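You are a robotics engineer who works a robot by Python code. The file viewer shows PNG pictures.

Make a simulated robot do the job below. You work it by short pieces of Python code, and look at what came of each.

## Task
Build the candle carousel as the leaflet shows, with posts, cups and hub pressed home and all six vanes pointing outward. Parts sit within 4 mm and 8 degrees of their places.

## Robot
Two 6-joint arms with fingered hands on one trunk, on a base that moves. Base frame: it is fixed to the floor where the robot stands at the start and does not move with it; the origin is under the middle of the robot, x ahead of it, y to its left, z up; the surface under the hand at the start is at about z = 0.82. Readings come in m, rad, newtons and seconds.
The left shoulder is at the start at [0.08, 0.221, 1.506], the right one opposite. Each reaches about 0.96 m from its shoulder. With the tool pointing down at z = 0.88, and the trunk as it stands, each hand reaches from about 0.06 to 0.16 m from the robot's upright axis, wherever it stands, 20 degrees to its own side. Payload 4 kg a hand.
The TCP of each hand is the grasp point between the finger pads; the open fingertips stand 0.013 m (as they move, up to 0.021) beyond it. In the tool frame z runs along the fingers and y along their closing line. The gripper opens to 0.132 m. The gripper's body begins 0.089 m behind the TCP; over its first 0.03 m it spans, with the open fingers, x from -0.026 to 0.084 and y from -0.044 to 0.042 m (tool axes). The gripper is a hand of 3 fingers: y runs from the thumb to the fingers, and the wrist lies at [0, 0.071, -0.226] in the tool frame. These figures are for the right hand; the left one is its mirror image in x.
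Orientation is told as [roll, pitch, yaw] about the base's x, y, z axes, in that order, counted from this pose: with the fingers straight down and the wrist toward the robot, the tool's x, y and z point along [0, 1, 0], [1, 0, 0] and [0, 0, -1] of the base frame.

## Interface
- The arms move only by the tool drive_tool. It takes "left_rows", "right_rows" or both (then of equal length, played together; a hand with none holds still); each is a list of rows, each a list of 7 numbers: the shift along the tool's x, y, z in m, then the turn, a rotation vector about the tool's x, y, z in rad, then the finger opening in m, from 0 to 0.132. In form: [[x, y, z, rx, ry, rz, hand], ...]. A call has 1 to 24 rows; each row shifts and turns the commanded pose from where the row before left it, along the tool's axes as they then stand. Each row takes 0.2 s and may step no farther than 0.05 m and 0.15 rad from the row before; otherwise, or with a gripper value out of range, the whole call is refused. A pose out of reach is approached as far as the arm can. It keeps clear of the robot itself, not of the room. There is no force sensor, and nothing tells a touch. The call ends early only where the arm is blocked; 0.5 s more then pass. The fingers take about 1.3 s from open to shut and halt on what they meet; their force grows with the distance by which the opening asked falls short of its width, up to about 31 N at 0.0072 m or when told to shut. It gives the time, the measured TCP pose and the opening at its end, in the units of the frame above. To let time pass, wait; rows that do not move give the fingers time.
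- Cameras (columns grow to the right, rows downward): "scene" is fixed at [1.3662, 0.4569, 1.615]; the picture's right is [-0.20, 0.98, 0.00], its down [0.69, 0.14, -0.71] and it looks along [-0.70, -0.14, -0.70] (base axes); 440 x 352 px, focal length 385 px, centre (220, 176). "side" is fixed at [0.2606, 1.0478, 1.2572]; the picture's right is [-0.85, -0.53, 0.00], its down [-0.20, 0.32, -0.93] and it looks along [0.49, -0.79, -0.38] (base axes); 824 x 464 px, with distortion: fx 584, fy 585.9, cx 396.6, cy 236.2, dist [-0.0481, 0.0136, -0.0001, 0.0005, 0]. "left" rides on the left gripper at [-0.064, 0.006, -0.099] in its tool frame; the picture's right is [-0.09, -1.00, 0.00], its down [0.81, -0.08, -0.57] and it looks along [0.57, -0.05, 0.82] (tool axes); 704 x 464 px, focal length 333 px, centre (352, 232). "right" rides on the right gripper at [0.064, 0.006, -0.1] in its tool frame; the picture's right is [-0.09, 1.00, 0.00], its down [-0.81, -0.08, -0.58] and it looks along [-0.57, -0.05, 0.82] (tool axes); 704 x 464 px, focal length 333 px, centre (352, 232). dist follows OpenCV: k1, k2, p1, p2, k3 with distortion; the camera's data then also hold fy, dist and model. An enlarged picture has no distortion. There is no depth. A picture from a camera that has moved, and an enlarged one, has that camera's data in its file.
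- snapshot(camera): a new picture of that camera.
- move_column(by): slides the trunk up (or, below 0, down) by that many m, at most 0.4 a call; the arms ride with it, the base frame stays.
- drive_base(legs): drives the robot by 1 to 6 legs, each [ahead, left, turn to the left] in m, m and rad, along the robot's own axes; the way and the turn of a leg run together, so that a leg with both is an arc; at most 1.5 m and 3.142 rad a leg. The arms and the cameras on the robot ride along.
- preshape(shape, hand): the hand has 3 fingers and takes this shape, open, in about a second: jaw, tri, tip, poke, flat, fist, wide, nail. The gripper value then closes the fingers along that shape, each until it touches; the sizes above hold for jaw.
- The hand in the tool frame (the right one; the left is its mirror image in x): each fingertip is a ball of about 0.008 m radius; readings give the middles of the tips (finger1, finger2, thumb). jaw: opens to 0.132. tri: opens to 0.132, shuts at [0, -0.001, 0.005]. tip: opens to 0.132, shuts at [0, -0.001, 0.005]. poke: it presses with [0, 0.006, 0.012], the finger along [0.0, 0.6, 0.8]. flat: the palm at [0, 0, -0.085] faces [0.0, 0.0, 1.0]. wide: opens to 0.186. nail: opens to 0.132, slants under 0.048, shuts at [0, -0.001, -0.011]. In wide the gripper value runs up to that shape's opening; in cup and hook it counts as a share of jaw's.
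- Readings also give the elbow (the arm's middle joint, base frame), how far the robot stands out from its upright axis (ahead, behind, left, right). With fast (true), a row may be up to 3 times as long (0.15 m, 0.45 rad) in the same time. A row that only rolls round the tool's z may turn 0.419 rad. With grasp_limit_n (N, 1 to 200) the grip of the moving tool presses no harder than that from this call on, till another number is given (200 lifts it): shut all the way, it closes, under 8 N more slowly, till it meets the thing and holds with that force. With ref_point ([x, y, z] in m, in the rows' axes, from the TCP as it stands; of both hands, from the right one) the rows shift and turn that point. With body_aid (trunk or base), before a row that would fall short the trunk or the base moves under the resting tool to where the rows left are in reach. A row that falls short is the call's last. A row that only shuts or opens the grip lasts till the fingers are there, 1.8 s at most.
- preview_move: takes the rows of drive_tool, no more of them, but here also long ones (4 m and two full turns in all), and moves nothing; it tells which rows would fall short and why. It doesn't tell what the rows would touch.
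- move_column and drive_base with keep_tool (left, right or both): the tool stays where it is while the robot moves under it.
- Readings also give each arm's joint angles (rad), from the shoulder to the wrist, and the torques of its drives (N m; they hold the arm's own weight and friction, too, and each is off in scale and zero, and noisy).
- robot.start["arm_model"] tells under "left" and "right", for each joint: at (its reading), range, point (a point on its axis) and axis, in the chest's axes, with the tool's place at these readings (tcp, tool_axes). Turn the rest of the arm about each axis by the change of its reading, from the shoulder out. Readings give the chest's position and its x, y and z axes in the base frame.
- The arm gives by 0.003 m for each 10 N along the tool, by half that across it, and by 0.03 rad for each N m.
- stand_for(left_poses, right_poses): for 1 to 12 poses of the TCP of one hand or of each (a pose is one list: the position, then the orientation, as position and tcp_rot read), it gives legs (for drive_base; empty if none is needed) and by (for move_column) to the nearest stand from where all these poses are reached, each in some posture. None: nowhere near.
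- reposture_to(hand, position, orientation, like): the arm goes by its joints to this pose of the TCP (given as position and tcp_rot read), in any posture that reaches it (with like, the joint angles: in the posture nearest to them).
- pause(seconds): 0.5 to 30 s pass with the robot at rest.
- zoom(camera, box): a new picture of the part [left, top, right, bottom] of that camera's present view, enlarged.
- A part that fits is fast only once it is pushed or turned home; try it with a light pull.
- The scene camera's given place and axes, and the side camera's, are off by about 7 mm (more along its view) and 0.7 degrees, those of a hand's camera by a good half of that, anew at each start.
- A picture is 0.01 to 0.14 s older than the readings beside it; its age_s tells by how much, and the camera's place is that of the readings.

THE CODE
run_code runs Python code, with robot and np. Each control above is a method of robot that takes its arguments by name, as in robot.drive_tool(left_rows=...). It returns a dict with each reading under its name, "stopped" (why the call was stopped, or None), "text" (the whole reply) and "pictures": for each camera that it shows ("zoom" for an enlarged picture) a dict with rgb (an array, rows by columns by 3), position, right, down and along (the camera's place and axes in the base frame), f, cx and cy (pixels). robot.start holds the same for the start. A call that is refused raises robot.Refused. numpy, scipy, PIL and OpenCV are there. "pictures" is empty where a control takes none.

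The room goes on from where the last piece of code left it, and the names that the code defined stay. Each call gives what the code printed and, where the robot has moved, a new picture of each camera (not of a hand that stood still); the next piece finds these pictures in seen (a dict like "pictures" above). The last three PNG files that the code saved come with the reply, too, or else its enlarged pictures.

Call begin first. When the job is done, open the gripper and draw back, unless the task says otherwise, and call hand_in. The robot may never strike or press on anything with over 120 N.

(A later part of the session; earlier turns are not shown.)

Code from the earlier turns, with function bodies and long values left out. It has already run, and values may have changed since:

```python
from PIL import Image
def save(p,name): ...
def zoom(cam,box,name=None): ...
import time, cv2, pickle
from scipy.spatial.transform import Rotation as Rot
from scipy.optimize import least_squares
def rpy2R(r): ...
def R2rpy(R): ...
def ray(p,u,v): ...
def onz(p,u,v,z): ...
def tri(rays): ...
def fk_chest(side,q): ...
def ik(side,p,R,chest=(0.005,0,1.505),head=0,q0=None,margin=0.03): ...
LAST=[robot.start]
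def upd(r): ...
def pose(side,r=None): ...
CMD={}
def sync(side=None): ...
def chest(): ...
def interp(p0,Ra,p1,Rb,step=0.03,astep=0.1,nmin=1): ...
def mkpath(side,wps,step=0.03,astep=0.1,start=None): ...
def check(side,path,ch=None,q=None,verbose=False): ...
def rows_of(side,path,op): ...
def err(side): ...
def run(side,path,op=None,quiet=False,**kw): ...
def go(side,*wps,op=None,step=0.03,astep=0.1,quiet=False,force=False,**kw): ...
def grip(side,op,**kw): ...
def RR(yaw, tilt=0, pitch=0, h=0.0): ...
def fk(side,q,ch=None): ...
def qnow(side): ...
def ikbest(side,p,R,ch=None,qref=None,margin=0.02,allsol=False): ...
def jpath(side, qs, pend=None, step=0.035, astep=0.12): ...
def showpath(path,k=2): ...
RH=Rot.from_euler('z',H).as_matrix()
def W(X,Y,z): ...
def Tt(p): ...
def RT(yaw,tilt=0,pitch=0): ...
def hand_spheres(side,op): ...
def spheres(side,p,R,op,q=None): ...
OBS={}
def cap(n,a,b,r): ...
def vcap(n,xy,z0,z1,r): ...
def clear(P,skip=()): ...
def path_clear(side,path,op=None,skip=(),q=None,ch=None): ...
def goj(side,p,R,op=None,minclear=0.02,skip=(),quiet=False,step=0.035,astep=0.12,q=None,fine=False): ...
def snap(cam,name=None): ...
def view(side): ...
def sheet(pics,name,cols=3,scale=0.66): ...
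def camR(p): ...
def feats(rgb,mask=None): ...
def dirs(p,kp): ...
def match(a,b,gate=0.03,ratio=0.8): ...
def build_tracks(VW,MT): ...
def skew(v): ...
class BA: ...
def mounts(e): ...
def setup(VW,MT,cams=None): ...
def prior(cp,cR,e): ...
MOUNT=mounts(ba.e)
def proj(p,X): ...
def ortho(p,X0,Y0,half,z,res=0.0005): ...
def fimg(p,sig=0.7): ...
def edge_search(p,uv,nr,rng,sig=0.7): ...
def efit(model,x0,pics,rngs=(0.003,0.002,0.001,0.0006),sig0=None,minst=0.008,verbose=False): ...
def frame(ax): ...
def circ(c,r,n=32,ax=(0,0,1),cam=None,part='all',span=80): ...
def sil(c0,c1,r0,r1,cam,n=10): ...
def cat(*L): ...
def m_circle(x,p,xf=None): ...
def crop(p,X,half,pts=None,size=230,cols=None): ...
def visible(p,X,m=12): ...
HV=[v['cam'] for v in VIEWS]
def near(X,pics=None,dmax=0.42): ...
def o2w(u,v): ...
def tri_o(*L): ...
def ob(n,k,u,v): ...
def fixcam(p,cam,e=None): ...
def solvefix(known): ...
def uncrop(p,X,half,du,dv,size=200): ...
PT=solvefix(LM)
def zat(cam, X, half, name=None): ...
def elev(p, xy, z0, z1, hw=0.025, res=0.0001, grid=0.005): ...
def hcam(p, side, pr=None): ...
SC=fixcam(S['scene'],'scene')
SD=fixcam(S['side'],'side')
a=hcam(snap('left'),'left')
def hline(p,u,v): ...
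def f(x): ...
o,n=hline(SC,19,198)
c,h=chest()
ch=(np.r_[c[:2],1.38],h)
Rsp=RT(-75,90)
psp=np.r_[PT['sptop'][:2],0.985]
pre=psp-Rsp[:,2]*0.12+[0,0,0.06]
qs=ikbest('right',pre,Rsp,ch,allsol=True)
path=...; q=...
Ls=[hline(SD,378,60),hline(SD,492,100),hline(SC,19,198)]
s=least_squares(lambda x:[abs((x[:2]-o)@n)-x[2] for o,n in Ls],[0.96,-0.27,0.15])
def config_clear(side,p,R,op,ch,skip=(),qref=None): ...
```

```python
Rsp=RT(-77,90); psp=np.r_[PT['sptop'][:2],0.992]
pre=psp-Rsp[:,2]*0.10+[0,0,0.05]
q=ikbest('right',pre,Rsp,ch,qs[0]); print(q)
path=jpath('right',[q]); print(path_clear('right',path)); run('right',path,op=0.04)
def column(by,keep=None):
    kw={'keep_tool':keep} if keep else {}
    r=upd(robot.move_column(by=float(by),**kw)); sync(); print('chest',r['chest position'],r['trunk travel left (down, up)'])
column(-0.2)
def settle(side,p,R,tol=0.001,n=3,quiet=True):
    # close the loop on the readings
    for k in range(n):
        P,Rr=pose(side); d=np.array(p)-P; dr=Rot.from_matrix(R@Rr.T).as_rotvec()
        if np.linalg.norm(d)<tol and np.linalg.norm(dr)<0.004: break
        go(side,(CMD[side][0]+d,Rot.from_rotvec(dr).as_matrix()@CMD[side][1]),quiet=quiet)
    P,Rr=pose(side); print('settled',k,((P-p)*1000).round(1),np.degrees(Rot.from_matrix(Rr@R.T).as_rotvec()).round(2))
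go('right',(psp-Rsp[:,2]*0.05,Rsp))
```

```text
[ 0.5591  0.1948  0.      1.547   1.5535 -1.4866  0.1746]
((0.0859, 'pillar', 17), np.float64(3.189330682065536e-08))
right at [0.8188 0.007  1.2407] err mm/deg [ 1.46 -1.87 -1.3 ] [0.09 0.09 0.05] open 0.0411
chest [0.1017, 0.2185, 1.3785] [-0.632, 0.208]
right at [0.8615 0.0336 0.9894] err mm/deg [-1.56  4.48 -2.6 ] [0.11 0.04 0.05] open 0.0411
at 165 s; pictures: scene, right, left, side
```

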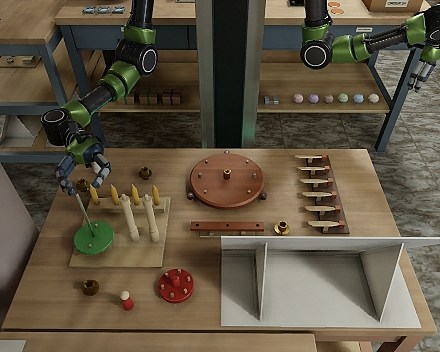

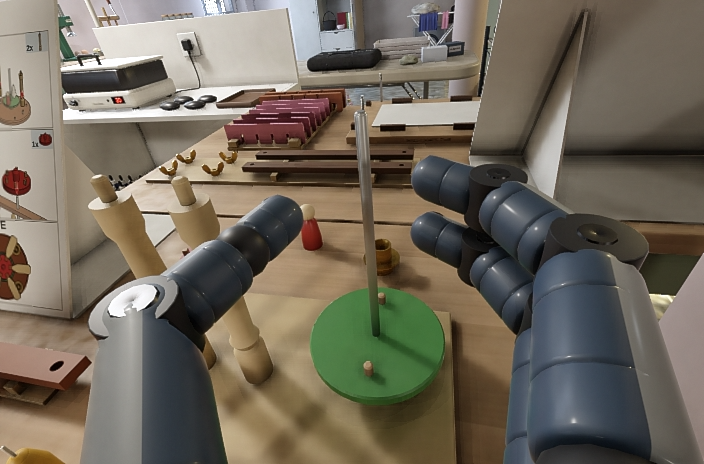

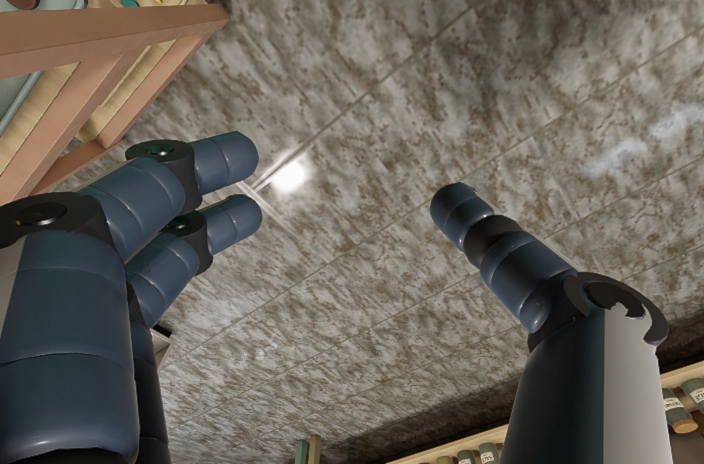

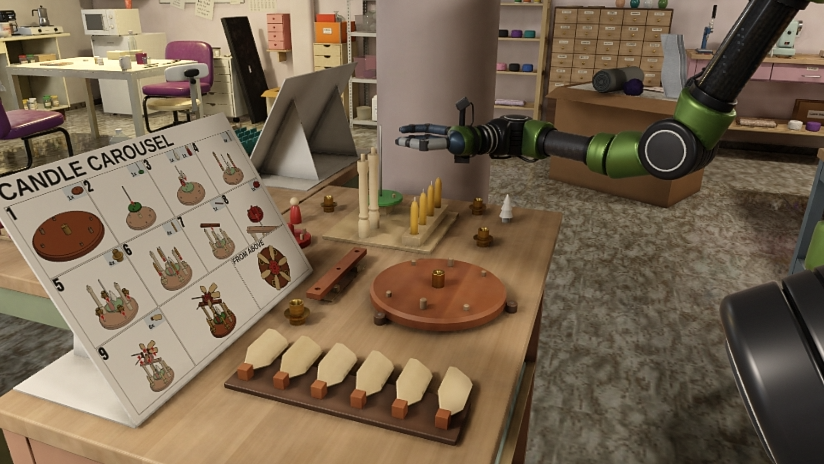

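```python
def draw_spheres(p,P,im=None,col=(0,255,255)):
    im=p['rgb'].copy() if im is None else im
    for x in P:
        d=x[:3]-p['position']; L=np.linalg.norm(d)
        if d@p['along']<x[3]*1.5: continue
        c,_=circ(x[:3]-d/L*x[3]**2/L,x[3]*np.sqrt(1-(x[3]/L)**2),24,d)
        cv2.polylines(im,[np.round((proj(p,c)-0.5)*16).astype(np.int32)],True,col,1,cv2.LINE_AA,4)
    return im
hp=hcam(seen['right'],'right'); P=spheres('right',*pose('right'),0.041)
zs=zat('side',pose('right')[0]-Rsp[:,2]*0.1,0.085); zc=zat('scene',pose('right')[0]-Rsp[:,2]*0.08,0.11)
Image.fromarray(cv2.resize(draw_spheres(hp,P[:42]),None,fx=1.5,fy=1.5)).save('a.png')
sheet([draw_spheres(zs,P),cv2.resize(draw_spheres(zc,P),None,fx=1.3,fy=1.3)],'b.png',cols=2,scale=1.2)
print(LAST[0]['right_fingertips'])
```

```text
[[0.0118, 0.0273, 0.0046], [-0.012, 0.0282, 0.0051], [0.0, -0.0298, 0.004]]
at 165 s; pictures: a.png, b.png
```

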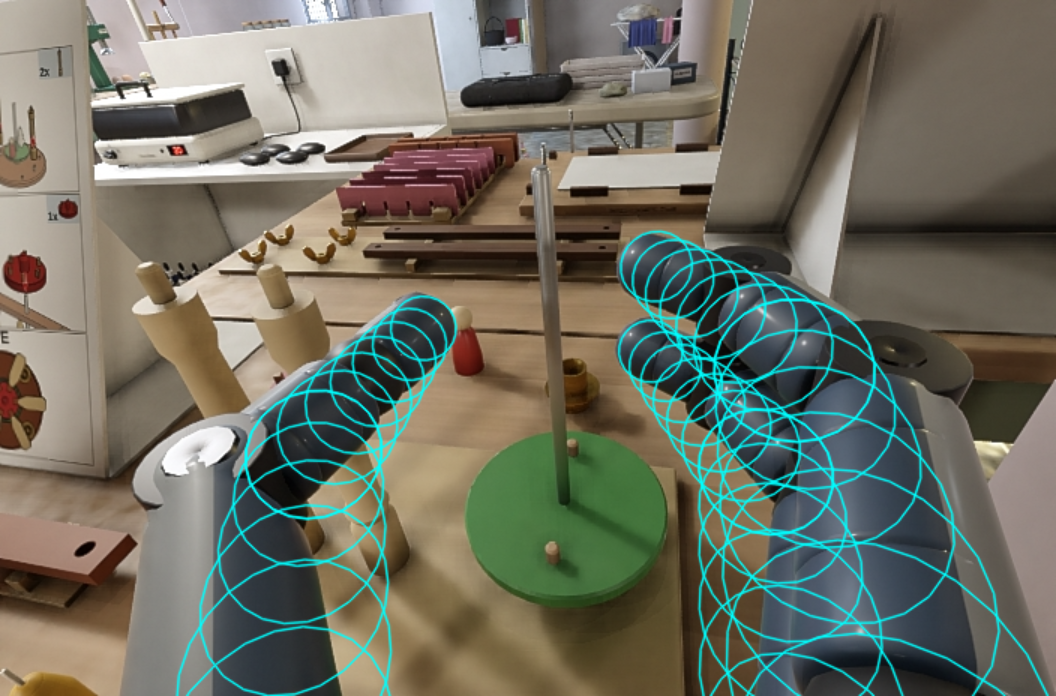

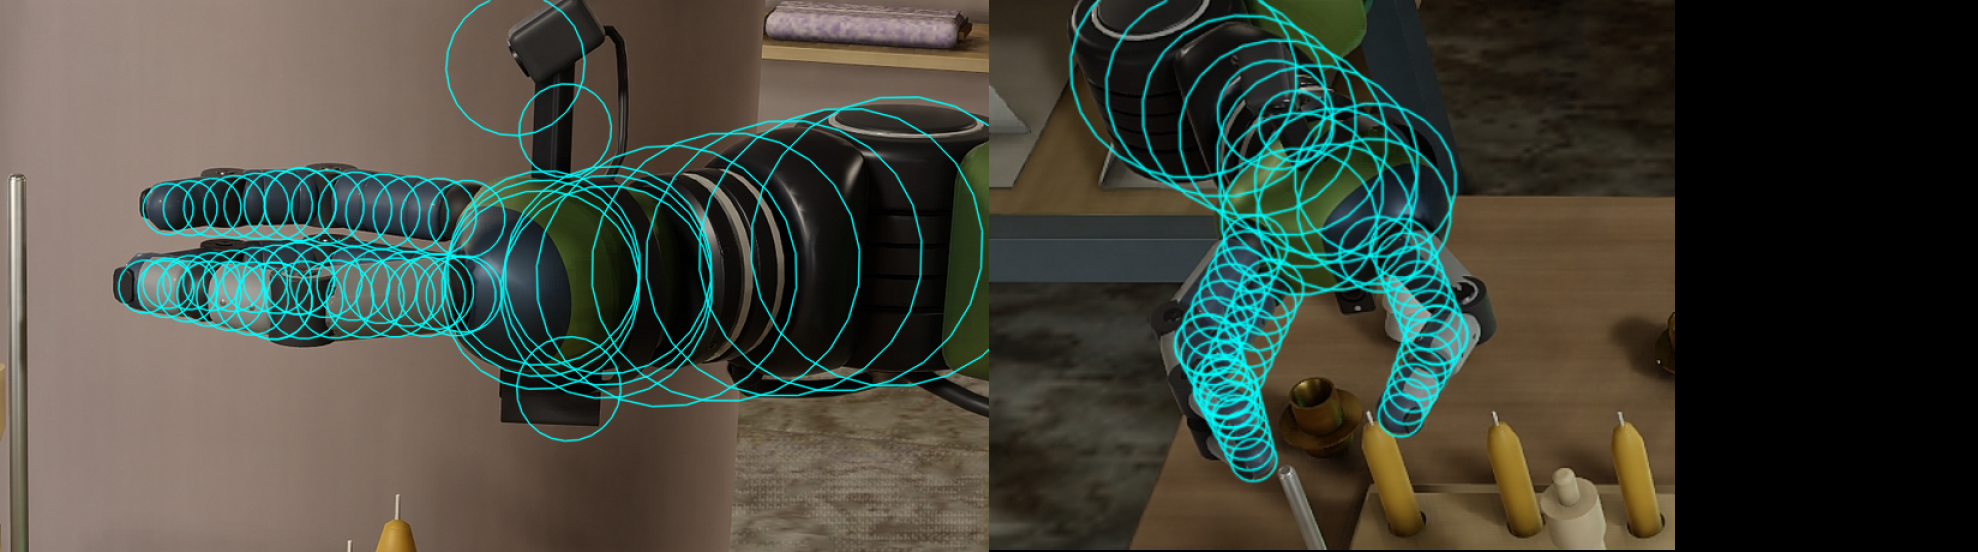

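```python
tc=dict(hp); t,Rm=MOUNT['right']; tc.update(position=t,right=Rm[:,0],down=Rm[:,1],along=Rm[:,2])
def onx(u,v,x):
    o,d=ray(tc,u,v); return o+d*(x-o[0])/d[0]
for o,a_,b_,c_ in ((0,(509,227),(414,180),(208,280)),(0.041,(595,234),(497,175),(132,300)),(0.089,(652,243),(570,174),(95,314)),(0.132,(648,244),(606,174),(110,312))):
    print(o,'PIP',onx(*a_,0.0235),'DIP',onx(*b_,0.0215),'thumb',onx(*c_,0.012))
```

```text
0 PIP [ 0.0235  0.0325 -0.0432] DIP [ 0.0215  0.0173 -0.0142] thumb [ 0.012  -0.0367 -0.0405]
0.041 PIP [ 0.0235  0.0473 -0.0476] DIP [ 0.0215  0.0403 -0.0151] thumb [ 0.012  -0.053  -0.0457]
0.089 PIP [ 0.0235  0.0553 -0.0515] DIP [ 0.0215  0.0587 -0.0179] thumb [ 0.012  -0.0596 -0.0495]
0.132 PIP [ 0.0235  0.0544 -0.0517] DIP [ 0.0215  0.0672 -0.0195] thumb [ 0.012  -0.0562 -0.0492]
at 165 s; pictures: none, as the robot has not moved
```

```python
def hand_spheres(side,op):
    m=1 if side=='right' else -1; L=[]
    O=[0,0.041,0.089,0.132]; I=lambda v:np.interp(op,O,v)
    def seg(a,b,r0,r1,n):
        for s in np.linspace(0,1,n): L.append([*(np.array(a)*(1-s)+np.array(b)*s),r0*(1-s)+r1*s])
    yt=op/2+0.0075 if op>0.005 else 0.001
    pip=(I([.0325,.0473,.0553,.0544]),I([-.0432,-.0476,-.0515,-.0517])); dip=(I([.0173,.0403,.0587,.0672]),I([-.0142,-.0151,-.0179,-.0195])); th=(I([.0367,.053,.0596,.0562]),I([-.0405,-.0457,-.0495,-.0492]))
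    for x in (0.012,-0.012):
        seg([x,yt,0.005],[x,*dip],0.0082,0.0105,5); seg([x,*dip],[x,*pip],0.0105,0.013,5); seg([x,*pip],[x,0.024,-0.095],0.013,0.012,6)
    seg([0,-yt-0.0015,0.004],[0,-th[0],th[1]],0.0082,0.013,9); seg([0,-th[0],th[1]],[0,-0.028,-0.095],0.014,0.012,6)
    for y in (-0.016,0,0.014): L.append([0,y,-0.115,0.03]); L.append([0,y,-0.135,0.032])
    L.append([m*0.07,0.006,-0.111,0.02]); L.append([m*0.045,0.004,-0.115,0.012]); L.append([m*0.055,0.004,-0.135,0.008])
    for z in (-0.112,-0.132):
        for y in (-0.018,-0.002): L.append([-m*0.034,y,z,0.012])
    seg([0,0.008,-0.153],[0,0.068,-0.226],0.036,0.05,5)
    return np.array(L)
def handocc(side,infl=0.0015):
    P=spheres(side,*pose(side),LAST[0][side+'_opening'],qnow(side)); P[:,3]+=infl; return P
def obsocc(skip=()):
    E=[]
    for n,(a,b,r) in OBS.items():
        if n.startswith(('pillar',)+tuple(skip)): continue
        for s in np.linspace(0,1,max(2,int(np.linalg.norm(b-a)/r*1.5)+1)): E.append([*(a+(b-a)*s),r+0.001])
    return np.array(E)
def unoccluded(p,P,occ):
    if occ is None or len(occ)==0: return np.ones(len(P),bool)
    o=p['position']; occ=occ[np.linalg.norm(occ[:,:3]-o,axis=1)>occ[:,3]+0.004]
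    d=P-o; L=np.linalg.norm(d,axis=1); d=d/L[:,None]; c=occ[:,:3]-o
    t=d@c.T; h2=(c**2).sum(1)[None]-t**2; hit=(h2<occ[:,3][None]**2)&(t>0)&(t-np.sqrt(np.maximum(occ[:,3][None]**2-h2,0))<L[:,None]+0.002)
    return ~hit.any(1)
def efit(model,x0,pics,rngs=(0.003,0.002,0.001,0.0006),sig0=None,minst=0.008,occ=None,xp=None):
    x=np.array(x0,float); x00=x.copy() if xp is None else np.array(xp); sig0=np.full(len(x),0.02) if sig0 is None else np.array(sig0,float)
    for rg in rngs:
        D=[]
        for p in pics:
            P,T=model(x,p)
            if len(P)==0: continue
            dep=(P-p['position'])@p['along']
            if dep.min()<0.02: continue
            uv=proj(p,P); t=proj(p,P+1e-4*T)-uv; t/=np.linalg.norm(t,axis=1,keepdims=True)+1e-12; nr=np.c_[-t[:,1],t[:,0]]
            sc_=p['f']/dep.mean()
            off,st=edge_search(p,uv,nr,max(1.5,rg*sc_)); ok=(st>minst)&unoccluded(p,P,p.get('occ',occ))
            if ok.sum()>=3: D.append((p,uv+off[:,None]*nr,nr,np.sqrt(np.minimum(st/0.04,1))*ok,max(0.4,0.00012*sc_),P,x.copy()))
        def f(y,parts=False):
            out=[((proj(p,model(y,p,xf)[0])-e)*nr).sum(1)*w/s for p,e,nr,w,s,_,xf in D]
            return out if parts else np.r_[np.concatenate(out),(y-x00)/sig0]
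        s=least_squares(f,x,loss='cauchy',x_scale=1e-3,max_nfev=30); x=s.x
    try: sd_=np.sqrt(np.diag(np.linalg.inv(s.jac.T@s.jac)))
    except Exception: sd_=x*np.nan
    parts=[np.abs(o[d[3]>0]) for o,d in zip(f(x,True),D)]
    return x,dict(n=[len(o) for o in parts],inl=[round(float((o<1.5).mean()),2) for o in parts],sd=(sd_*1000).round(2))
def axis_of(x): a=np.array([x[3],x[4],1.]); return a/np.linalg.norm(a)
def lathe(prims):
    def model(x,p,xf=None):
        o=x[:3]; a=axis_of(x); L=[]
        for pr in prims:
            if pr[0]=='cyl': L.append(sil(o+a*pr[1],o+a*pr[2],pr[3],pr[4],p,pr[5]))
            elif pr[0]=='circ': L.append(circ(o+a*pr[1],pr[2],pr[5],a,p,pr[3],pr[4]))
            elif pr[0]=='sph':
                c=o+a*pr[1]; d=c-p['position']; Ld=np.linalg.norm(d); e1=np.cross(d,a);e1/=np.linalg.norm(e1); e2=np.cross(e1,d/Ld)
                th=np.radians(np.linspace(-20,200,pr[3]))[:,None]; L.append((c-d/Ld*pr[2]**2/Ld+pr[2]*(np.cos(th)*e1+np.sin(th)*e2),-np.sin(th)*e1+np.cos(th)*e2))
        return cat(*L)
    return model
def overlay(p,model,x,X=None,half=0.03,size=440,occ=None):
    P=model(x,p)[0]; P=P[unoccluded(p,P,p.get('occ',occ))]
    return crop(p,x[:3] if X is None else X,half,P,size)
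def m_sp_free(x,p,xf=None):
    return lathe([('cyl',0.03,0.145,x[5],x[5],14),('circ',-0.0008,x[6],'far',80,20),('circ',x[7],x[6],'near',75,20)])(x,p)
hp['occ']=handocc('right')
z1=zat('side',PT['sptop']-[0,0,0.085],0.1); z2=zat('scene',PT['sptop']-[0,0,0.1],0.1)
for z_ in (z1,z2): z_['occ']=np.r_[handocc('right'),obsocc(('spindle',))]
pv=[hp,z1,z2]+[HV[k] for k in (0,1,7,8)]
x,info=efit(m_sp_free,np.r_[PT['sptop'][:2],0.8635,0,0,0.003,0.046,-0.008],pv,occ=obsocc(('spindle',)),rngs=(0.002,0.001,0.0006)); print(Tt(x[:3]),x[3:],info)
sheet([overlay(p,m_sp_free,x,x[:3]+[0,0,0.05],0.09,500,obsocc(('spindle',))) for p in pv[:6]],'a.png',scale=1)
XSP=x
```

```text
[ 0.2316 -0.321   0.8637] [ 0.0013  0.0018  0.003   0.0464 -0.0078] {'n': [56, 39, 68, 61, 57, 66, 62], 'inl': [0.3, 0.69, 0.96, 0.85, 0.75, 0.91, 0.94], 'sd': array([0.05, 0.05, 0.15, 0.7 , 0.6 , 0.03, 0.08, 0.24])}
at 165 s; pictures: a.png
```

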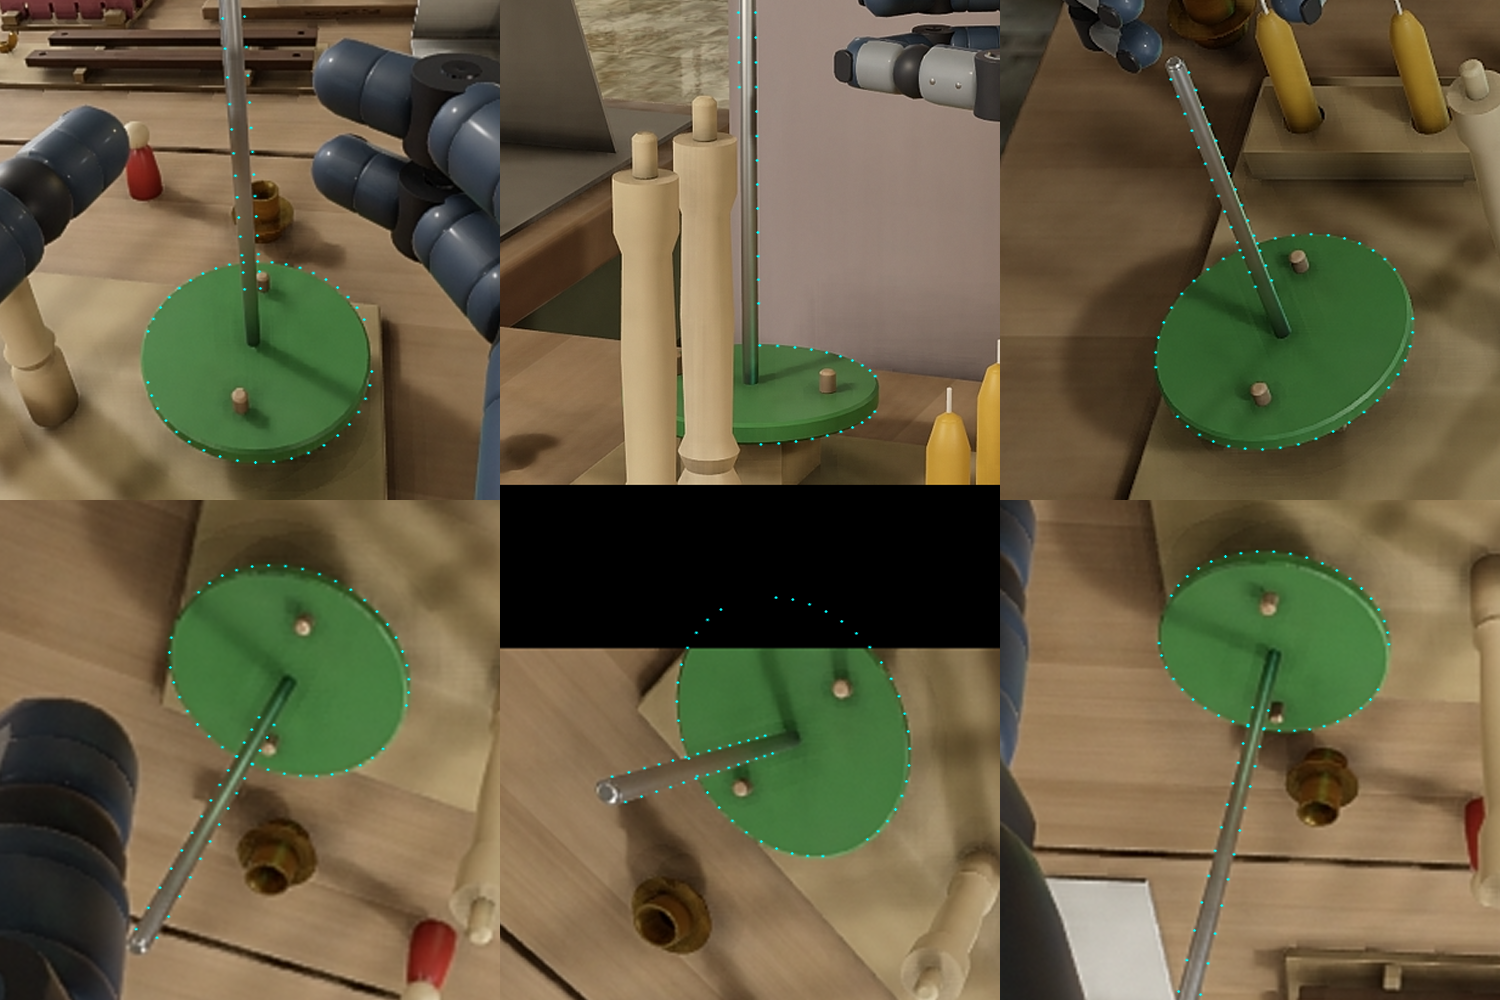

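```python
M_SP=lathe([('cyl',0.03,0.145,0.003,0.003,14),('circ',-0.0008,0.0463,'far',80,20),('circ',-0.0078,0.0463,'near',75,20)])
def locate(p,items,rngs=(0.003,0.0015,0.0008),sig=0.0015):
    # shift (and slight turn) of a hand picture's pose so that known things fit
    def model(d,p_,xf=None):
        P,T=cat(*[m(x,p_) for m,x in items]); o=p_['position']; Ri=Rot.from_rotvec(-d[3:]).as_matrix()
        return (P-o-d[:3])@Ri.T+o,T@Ri.T
    d,info=efit(model,np.zeros(6),[p],rngs,sig0=[sig]*3+[0.0007]*3)
    q=dict(p); R=Rot.from_rotvec(d[3:]).as_matrix()@camR(p); q.update(position=p['position']+d[:3],right=R[:,0],down=R[:,1],along=R[:,2])
    return q,d,info
def tcp_from(q,side):
    t,Rm=MOUNT[side]; R=camR(q)@Rm.T; return q['position']-R@t,R
def hsnap(side,box=None):
    p=hcam(zoom(side,box) if box else snap(side),side); p['occ']=handocc(side); return p
base=CMD['right'][0].copy()
for d in ([0,0,0],[1,0,0],[2,0,0],[3,0,0],[2,0,0],[1,0,0],[0,0,0],[0,1,0],[0,2,0],[0,3,0],[0,2,0],[0,1,0],[0,0,0],[0,0,1],[0,0,2],[0,0,3],[0,0,2],[0,0,1],[0,0,0]):
    go('right',(base+RH@np.array(d)*1e-3,None),quiet=True)
    q,dd,info=locate(hsnap('right'),[(M_SP,XSP[:5])])
    print(d,'read',(RH.T@(pose('right')[0]-base)*1000).round(1),'vis',(RH.T@(tcp_from(q,'right')[0]-base)*1000).round(2),info['inl'],LAST[0]['time_s'])
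print(info)
```

```text
[0, 0, 0] read [-0.8  4.8 -2.8] vis [-0.78  3.88 -2.03] [0.93] 165.5
[1, 0, 0] read [ 0.5  2.1 -1.2] vis [-0.62  2.61 -1.86] [0.88] 166.1
[2, 0, 0] read [-0.3  1.8 -2.2] vis [ 0.21  1.94 -2.31] [0.9] 166.6
[3, 0, 0] read [ 3.   1.6 -1.9] vis [ 2.11  1.08 -2.37] [0.93] 167.1
[2, 0, 0] read [ 3.2  1.7 -1.7] vis [ 2.42  1.13 -2.33] [0.91] 167.4
[1, 0, 0] read [ 1.2  1.7 -0.7] vis [ 1.07  0.63 -1.6 ] [0.87] 168.1
[0, 0, 0] read [ 0.3  0.  -1.3] vis [ 0.18  0.36 -2.13] [0.87] 168.6
[0, 1, 0] read [-0.9  0.5 -2.1] vis [-0.16  1.28 -2.84] [0.88] 169.1
[0, 2, 0] read [ 0.5  2.  -2.5] vis [-0.67  1.85 -2.65] [0.88] 169.7
[0, 3, 0] read [ 0.5  3.5 -2.5] vis [ 0.08  2.92 -3.34] [0.88] 170.3
[0, 2, 0] read [ 0.9  1.1 -3. ] vis [-0.07  1.66 -2.96] [0.85] 170.9
[0, 1, 0] read [-0.2  1.6 -0.4] vis [-0.84  0.79 -1.81] [0.88] 171.4
[0, 0, 0] read [-0.3  0.3 -1.1] vis [-0.3   0.04 -2.4 ] [0.87] 171.9
[0, 0, 1] read [-0.1  0.3 -1.1] vis [-0.    0.07 -2.37] [0.9] 172.2
[0, 0, 2] read [-0.   0.6 -0.8] vis [ 0.07  0.26 -2.2 ] [0.88] 172.5
[0, 0, 3] read [1.  0.8 0. ] vis [ 0.93 -0.21 -0.34] [0.93] 173.8
[0, 0, 2] read [0.9 0.4 0.1] vis [ 0.77 -0.57 -0.19] [0.94] 174.1
[0, 0, 1] read [ 0.9 -0.1  0.3] vis [ 0.88 -1.13 -0.89] [0.94] 174.6
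[0, 0, 0] read [ 0.8 -0.9 -2.1] vis [ 0.9  -0.99 -2.76] [0.9] 175.1
{'n': [67], 'inl': [0.9], 'sd': array([0.22, 0.17, 0.33, 0.66, 0.71, 0.7 ])}
at 175 s; pictures: scene, right, side
```

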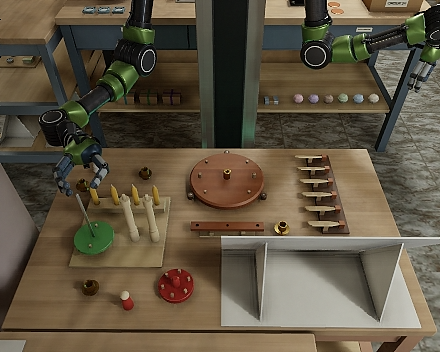

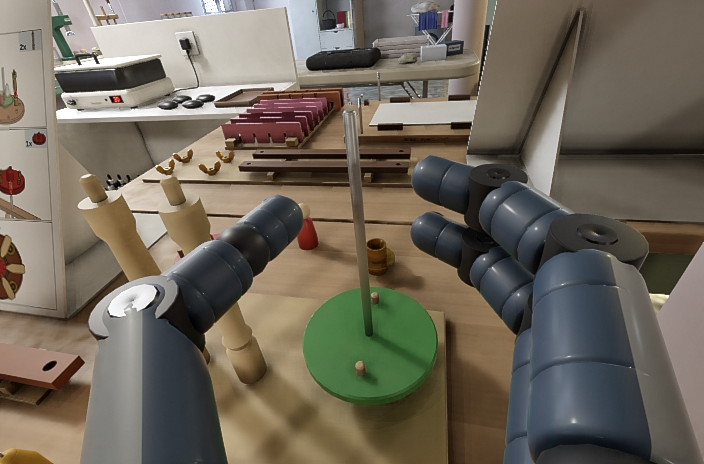

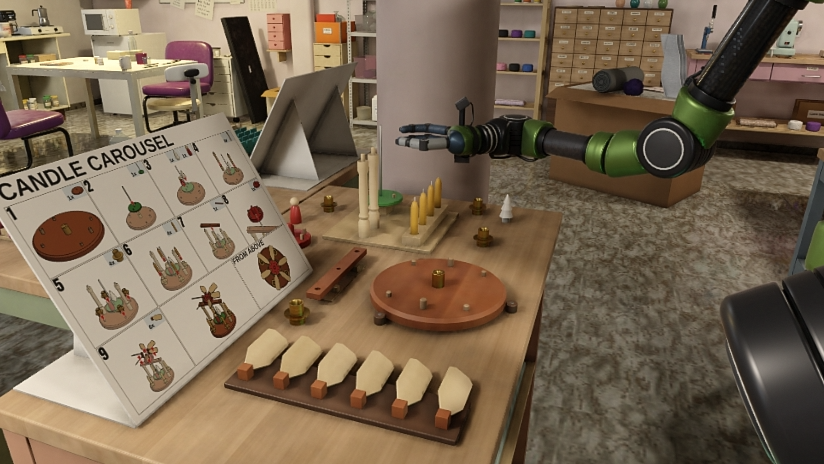

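```python
rod=XSP[:3]+axis_of(XSP)*(0.992-XSP[2])
pg=rod-Rsp@np.array([0,-0.0007,0.004])
go('right',(pg+[0,0,0.002],Rsp),step=0.01)
def hold(side,n=3): return run(side,[CMD[side]]*n,quiet=True)
for k in range(5):
    q,dd,info=locate(hsnap('right'),[(M_SP,XSP[:5])])
    print('read',(RH.T@(pose('right')[0]-pg)*1000).round(1),'vis',(RH.T@(tcp_from(q,'right')[0]-pg)*1000).round(2),info['inl'],LAST[0]['time_s'])
    hold('right',3)
```

```text
right at [0.9055 0.0464 0.9912] err mm/deg [-0.3  -1.09 -2.8 ] [0.14 0.11 0.05] open 0.0411
read [-0.5 -1.  -0.8] vis [-0.3  -1.47 -1.2 ] [0.89] 176.7
read [-0.4 -1.2 -1.1] vis [-0.62 -1.92 -1.26] [0.87] 177.3
read [-0.4 -1.2 -1.1] vis [-0.64 -1.91 -1.34] [0.89] 178.0
read [-0.5 -1.3 -1.1] vis [-0.65 -1.92 -1.32] [0.89] 178.7
read [-0.4 -1.2 -1.1] vis [-0.73 -1.93 -1.21] [0.89] 179.4
at 180 s; pictures: scene, right, side
```

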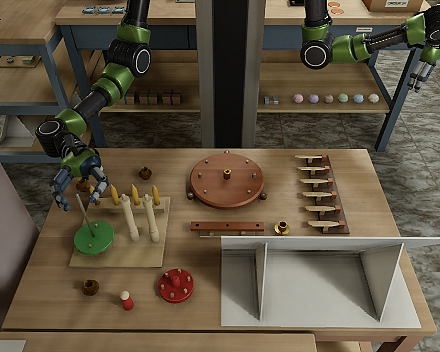

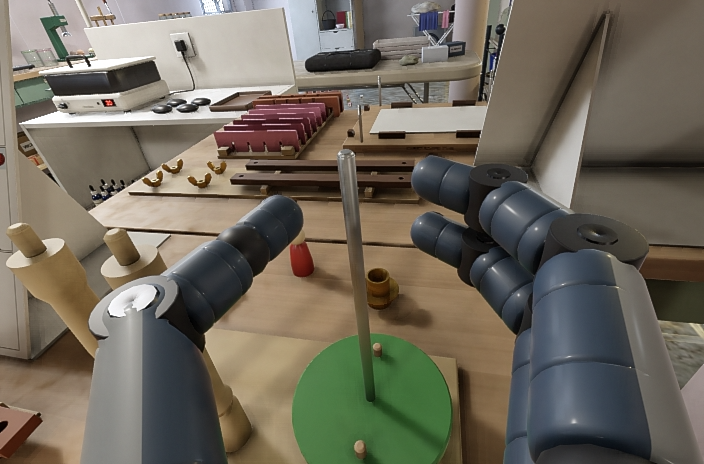

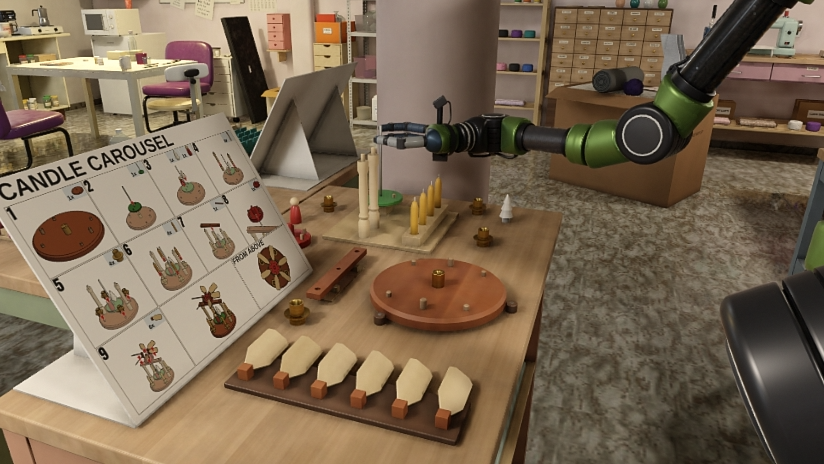

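```python
def nudge(side,d,rv=None,**kw):
    R=CMD[side][1] if rv is None else Rot.from_rotvec(rv).as_matrix()@CMD[side][1]
    return go(side,(CMD[side][0]+np.array(d),R),quiet=True,**kw)
def servo(side,errf,tol=0.0005,tolz=0.001,n=8,gain=0.8,maxd=0.008):
    for k in range(n):
        e=errf(); print('  servo',k,(RH.T@e*1000).round(2))
        if np.linalg.norm(e[:2])<tol and abs(e[2])<tolz: return True
        if np.linalg.norm(e)>maxd*2: raise RuntimeError('servo error too large')
        d=-gain*e
        if abs(e[2])<tolz*0.7: d[2]=0
        nudge(side,d)
    return False
def e_sp():
    q,dd,info=locate(hsnap('right'),[(M_SP,XSP[:5])]); return tcp_from(q,'right')[0]-pg
servo('right',e_sp,tolz=0.002)
grip('right',0.016); a=hsnap('right')
r=grip('right',0.0,grasp_limit_n=15); print(r['right_fingertips'])
b=hsnap('right'); c=zat('side',pg,0.04); d=zat('scene',pg,0.04)
sheet([a,b,c,d],'a.png',cols=2,scale=1)
```

```text
servo 0 [-0.61 -1.91 -1.32]
  servo 1 [ 0.62  1.07 -0.89]
  servo 2 [ 0.4   0.72 -1.38]
  servo 3 [-0.46 -0.45  0.7 ]
  servo 4 [ 0.82 -0.21 -0.57]
  servo 5 [-1.17 -0.32  1.29]
  servo 6 [-0.32  1.25 -0.7 ]
  servo 7 [-1.3  -0.69  0.97]
right at [0.9091 0.0493 0.9933] err mm/deg [ 1.79  1.1  -0.7 ] [0.14 0.11 0.05] open 0.0153
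right at [0.9091 0.0493 0.9933] err mm/deg [ 1.79  1.1  -0.7 ] [0.14 0.11 0.05] open 0.0
[[0.0121, 0.004, 0.0035], [-0.0116, 0.0038, 0.0046], [-0.0003, -0.0032, 0.003]]
at 188 s; pictures: scene, right, side, a.png
```

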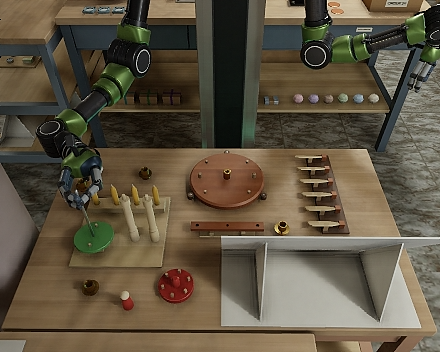

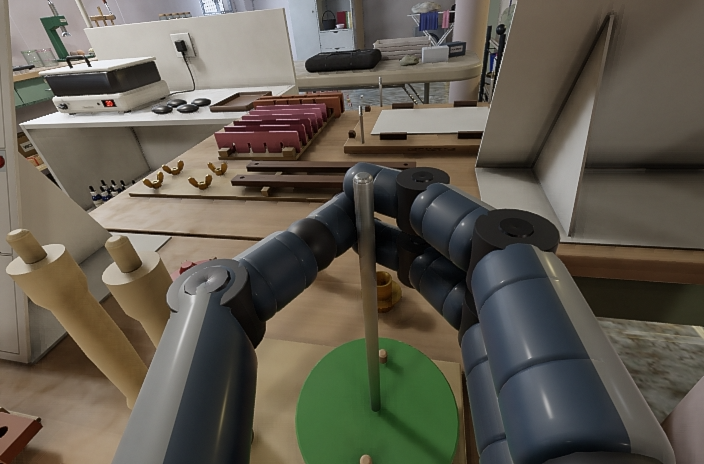

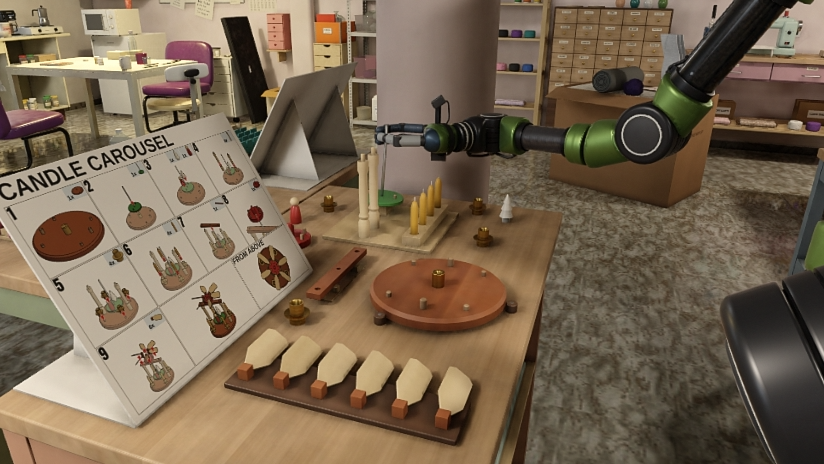

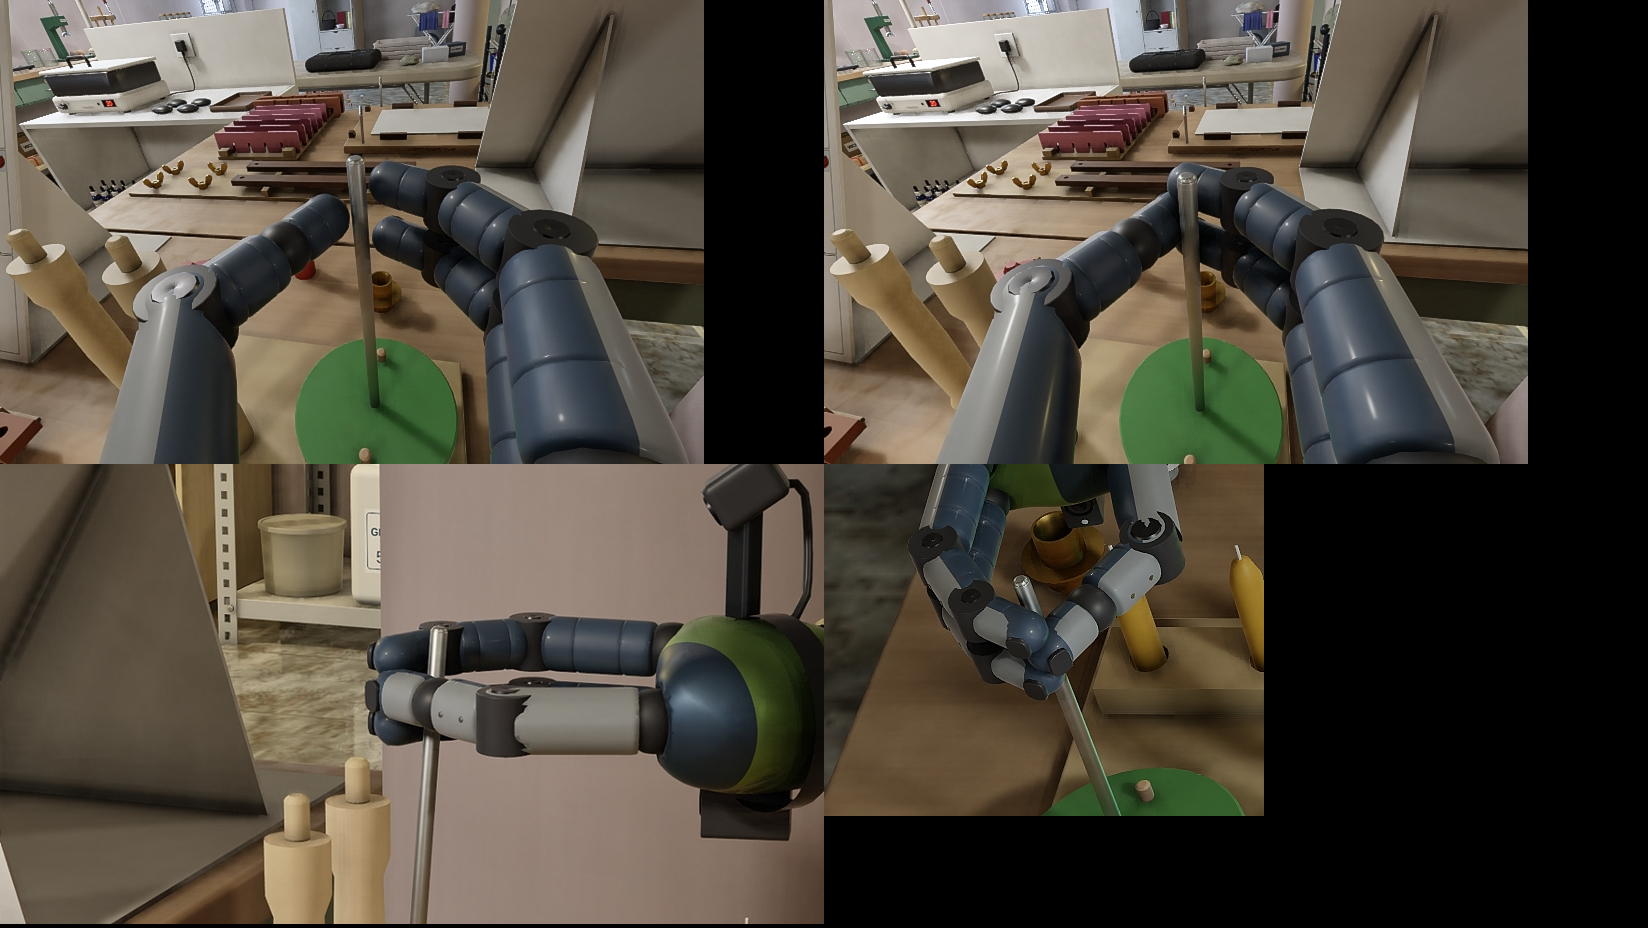

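```python
def fit_sp(x0,pics,rngs=(0.006,0.003,0.0015,0.0007)):
    return efit(M_SP,x0,pics,rngs,sig0=[0.01]*3+[0.1]*2)
for z_ in (c,d): z_['occ']=np.r_[handocc('right'),obsocc(('spindle',))]
r=grip('right',0.018); print(r['right_fingertips'])
hp=hsnap('right'); z1=zat('side',PT['sptop']-[0,0,0.075],0.1); z2=zat('scene',PT['sptop']-[0,0,0.1],0.1)
for z_ in (z1,z2): z_['occ']=np.r_[handocc('right'),obsocc(('spindle',))]
x,info=fit_sp(XSP[:5],[z1,z2],(0.01,0.006,0.003,0.0015,0.0007)); print(Tt(x[:3]),x[3:],info)
P,R=pose('right'); ax=axis_of(x); print('rod in tool',R.T@(x[:3]+ax*(P[2]-x[2])-P))
c=zat('side',pg,0.03); c2=draw_spheres(c,np.array([[*(P+R@np.array(t)),0.008] for t in r['right_fingertips']]))
h2=draw_spheres(hp,np.array([[*(P+R@np.array(t)),0.008] for t in r['right_fingertips']]))
sheet([overlay(hp,M_SP,x,P,0.04,460),overlay(z1,M_SP,x,x[:3]+[0,0,0.075],0.09,460),overlay(z2,M_SP,x,x[:3]+[0,0,0.075],0.09,460),c2,h2],'a.png',scale=1,cols=3)
```

```text
right at [0.9091 0.0493 0.9933] err mm/deg [ 1.79  1.1  -0.7 ] [0.14 0.11 0.05] open 0.0174
[[0.012, 0.0172, 0.0043], [-0.0115, 0.0167, 0.0051], [-0.0007, -0.0176, 0.0046]]
[ 0.2302 -0.3224  0.864 ] [-0.059  -0.0557] {'n': [44, 68], 'inl': [0.8, 0.88], 'sd': array([0.07, 0.1 , 0.12, 0.88, 1.22])}
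rod in tool [-0.0004  0.0043 -0.0115]
at 189 s; pictures: scene, right, side
```

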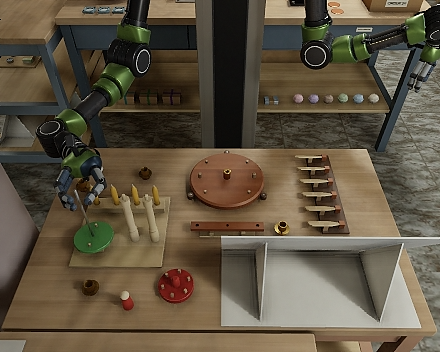

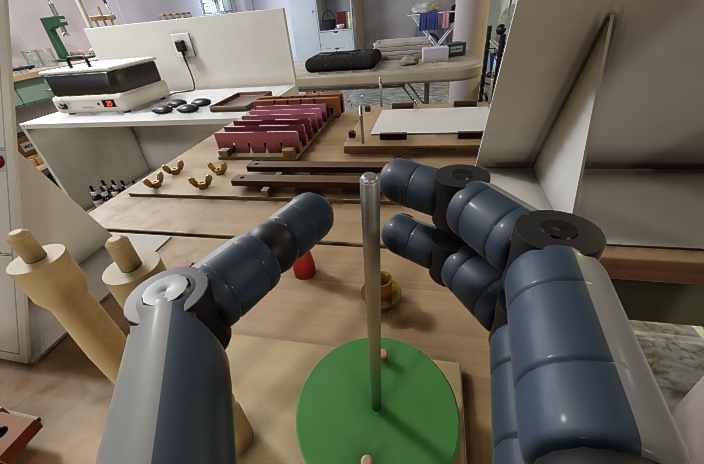

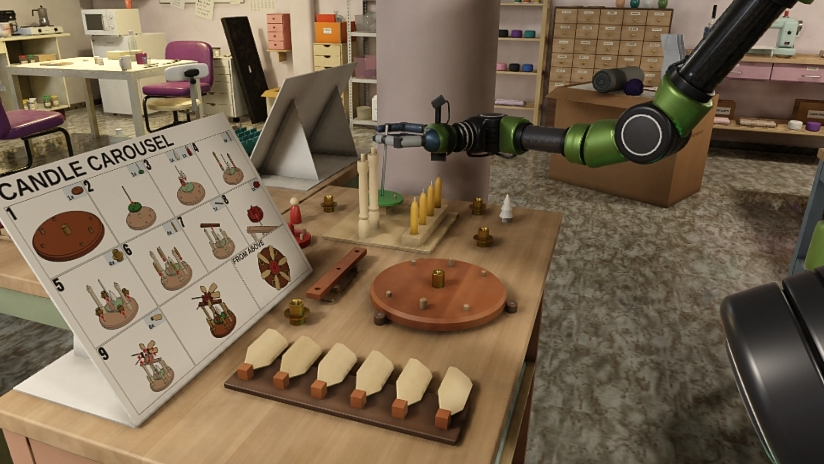

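View /workdir/runs/start0/a.png

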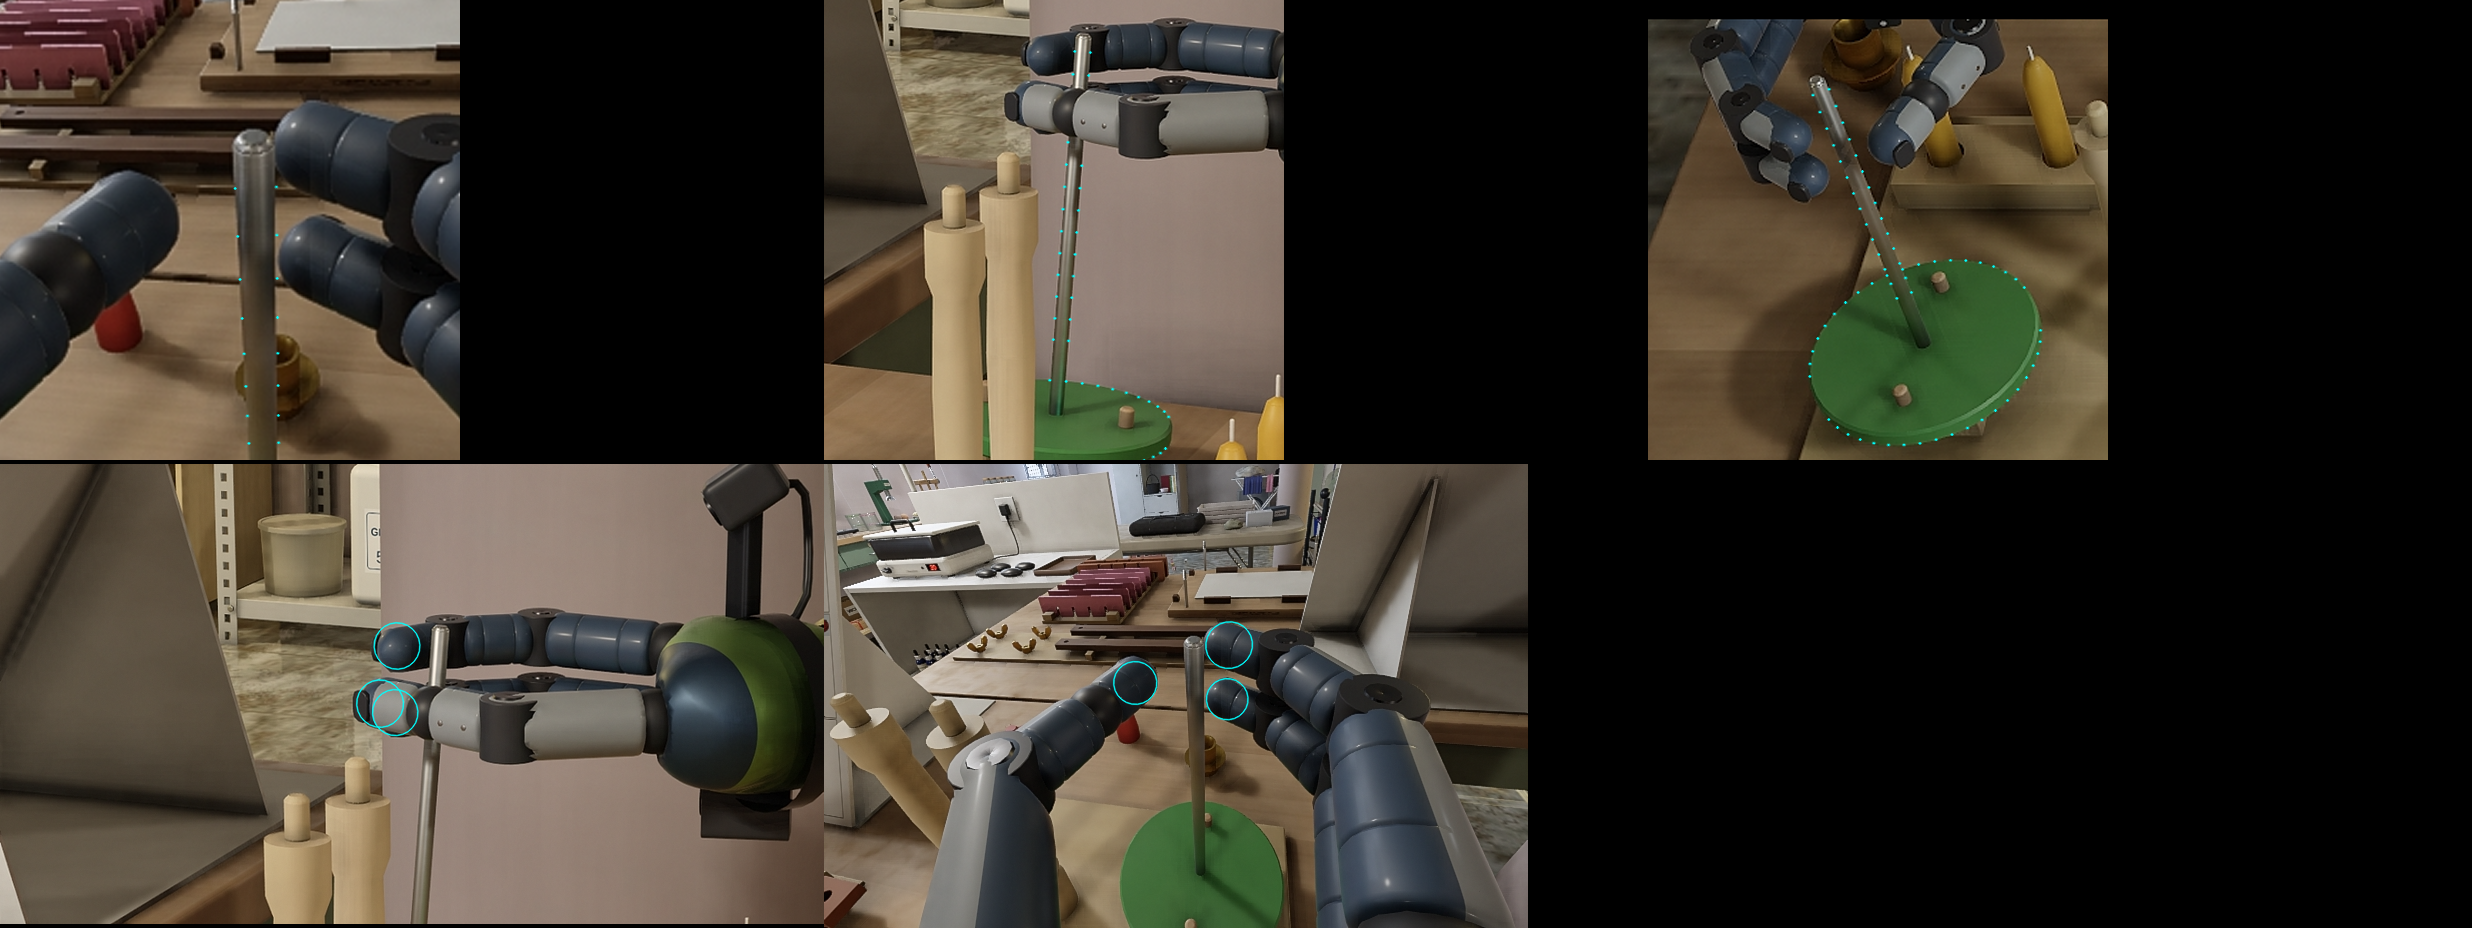

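```python
XSP2=x.copy()
grip('right',0.04,quiet=True)
go('right',(CMD['right'][0]-Rsp[:,2]*0.05+[0,0,0.005],None),step=0.01)
z1=zat('side',PT['sptop']-[0,0,0.075],0.1); z2=zat('scene',PT['sptop']-[0,0,0.1],0.1)
for z_ in (z1,z2): z_['occ']=np.r_[handocc('right'),obsocc(('spindle',))]
XSP2,info=fit_sp(XSP2,[z1,z2]); print(Tt(XSP2[:3]),XSP2[3:],info)
def vis():
    q,dd,info=locate(hsnap('right'),[(M_SP,XSP2)]); return tcp_from(q,'right')[0]
base=CMD['right'][0].copy()
def rep(tag): print(tag,'vis-cmd',(RH.T@(vis()-CMD['right'][0])*1000).round(2),'read',(RH.T@err('right')[0]).round(1),'t',LAST[0]['time_s'])
rep('start')
for k in range(8):
    nudge('right',[0,0,0.0001*(-1)**k]); rep('tiny')
for k in range(4):
    go('right',(base+[0,0,0.01],None),step=0.001,quiet=True); rep('up slow')
    go('right',(base,None),step=0.001,quiet=True); rep('down slow')
```

```text
right at [0.8616 0.0288 0.9975] err mm/deg [ 0.01  0.84 -1.5 ] [0.09 0.09 0.05] open 0.039
[ 0.2302 -0.3223  0.8642] [-0.0595 -0.0576] {'n': [49, 68], 'inl': [0.86, 0.9], 'sd': array([0.07, 0.09, 0.11, 0.91, 1.14])}
start vis-cmd [-0.05 -0.53 -1.27] read [ 0.2  0.8 -1.5] t 191.6
tiny vis-cmd [-0.21 -0.61 -1.53] read [ 0.1  0.7 -1.8] t 191.8
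tiny vis-cmd [ 0.46 -0.36 -2.19] read [ 1.  -0.5 -2.2] t 192.3
tiny vis-cmd [ 0.54 -0.33 -2.1 ] read [ 1.2 -0.4 -2.2] t 192.6
tiny vis-cmd [ 0.7  -0.33 -2.07] read [ 1.2 -0.4 -2.1] t 192.9
tiny vis-cmd [ 0.74 -0.32 -2.14] read [ 1.3 -0.4 -2.1] t 193.4
tiny vis-cmd [ 0.71  0.02 -1.66] read [ 1.3 -0.1 -1.7] t 193.7
tiny vis-cmd [ 0.68  0.05 -1.76] read [ 1.2 -0.1 -1.9] t 194.0
tiny vis-cmd [ 0.76  0.08 -1.86] read [ 1.2 -0.1 -1.8] t 194.3
up slow vis-cmd [ 0.08  0.21 -2.84] read [-0.4  1.2 -1.5] t 196.8
down slow vis-cmd [ 0.43  0.09 -1.62] read [ 0.9  0.6 -2.6] t 199.3
up slow vis-cmd [-0.27 -1.13 -1.97] read [ 0.2 -0.7 -1.6] t 201.6
down slow vis-cmd [ 0.23  0.16 -0.7 ] read [ 0.2  1.  -2.4] t 203.8
up slow vis-cmd [ 0.08  0.4  -1.69] read [ 0.5  1.4 -1.6] t 206.0
down slow vis-cmd [ 1.1  -0.37 -1.59] read [ 1.1 -1.1 -1.1] t 208.0
up slow vis-cmd [ 0.63  0.19 -1.91] read [-0.3  0.9 -1.6] t 210.3
down slow vis-cmd [ 1.   -0.04 -1.26] read [ 0.1  0.7 -0.8] t 212.7
at 213 s; pictures: scene, right, side, 250_zoom.png, 251_zoom.png
```

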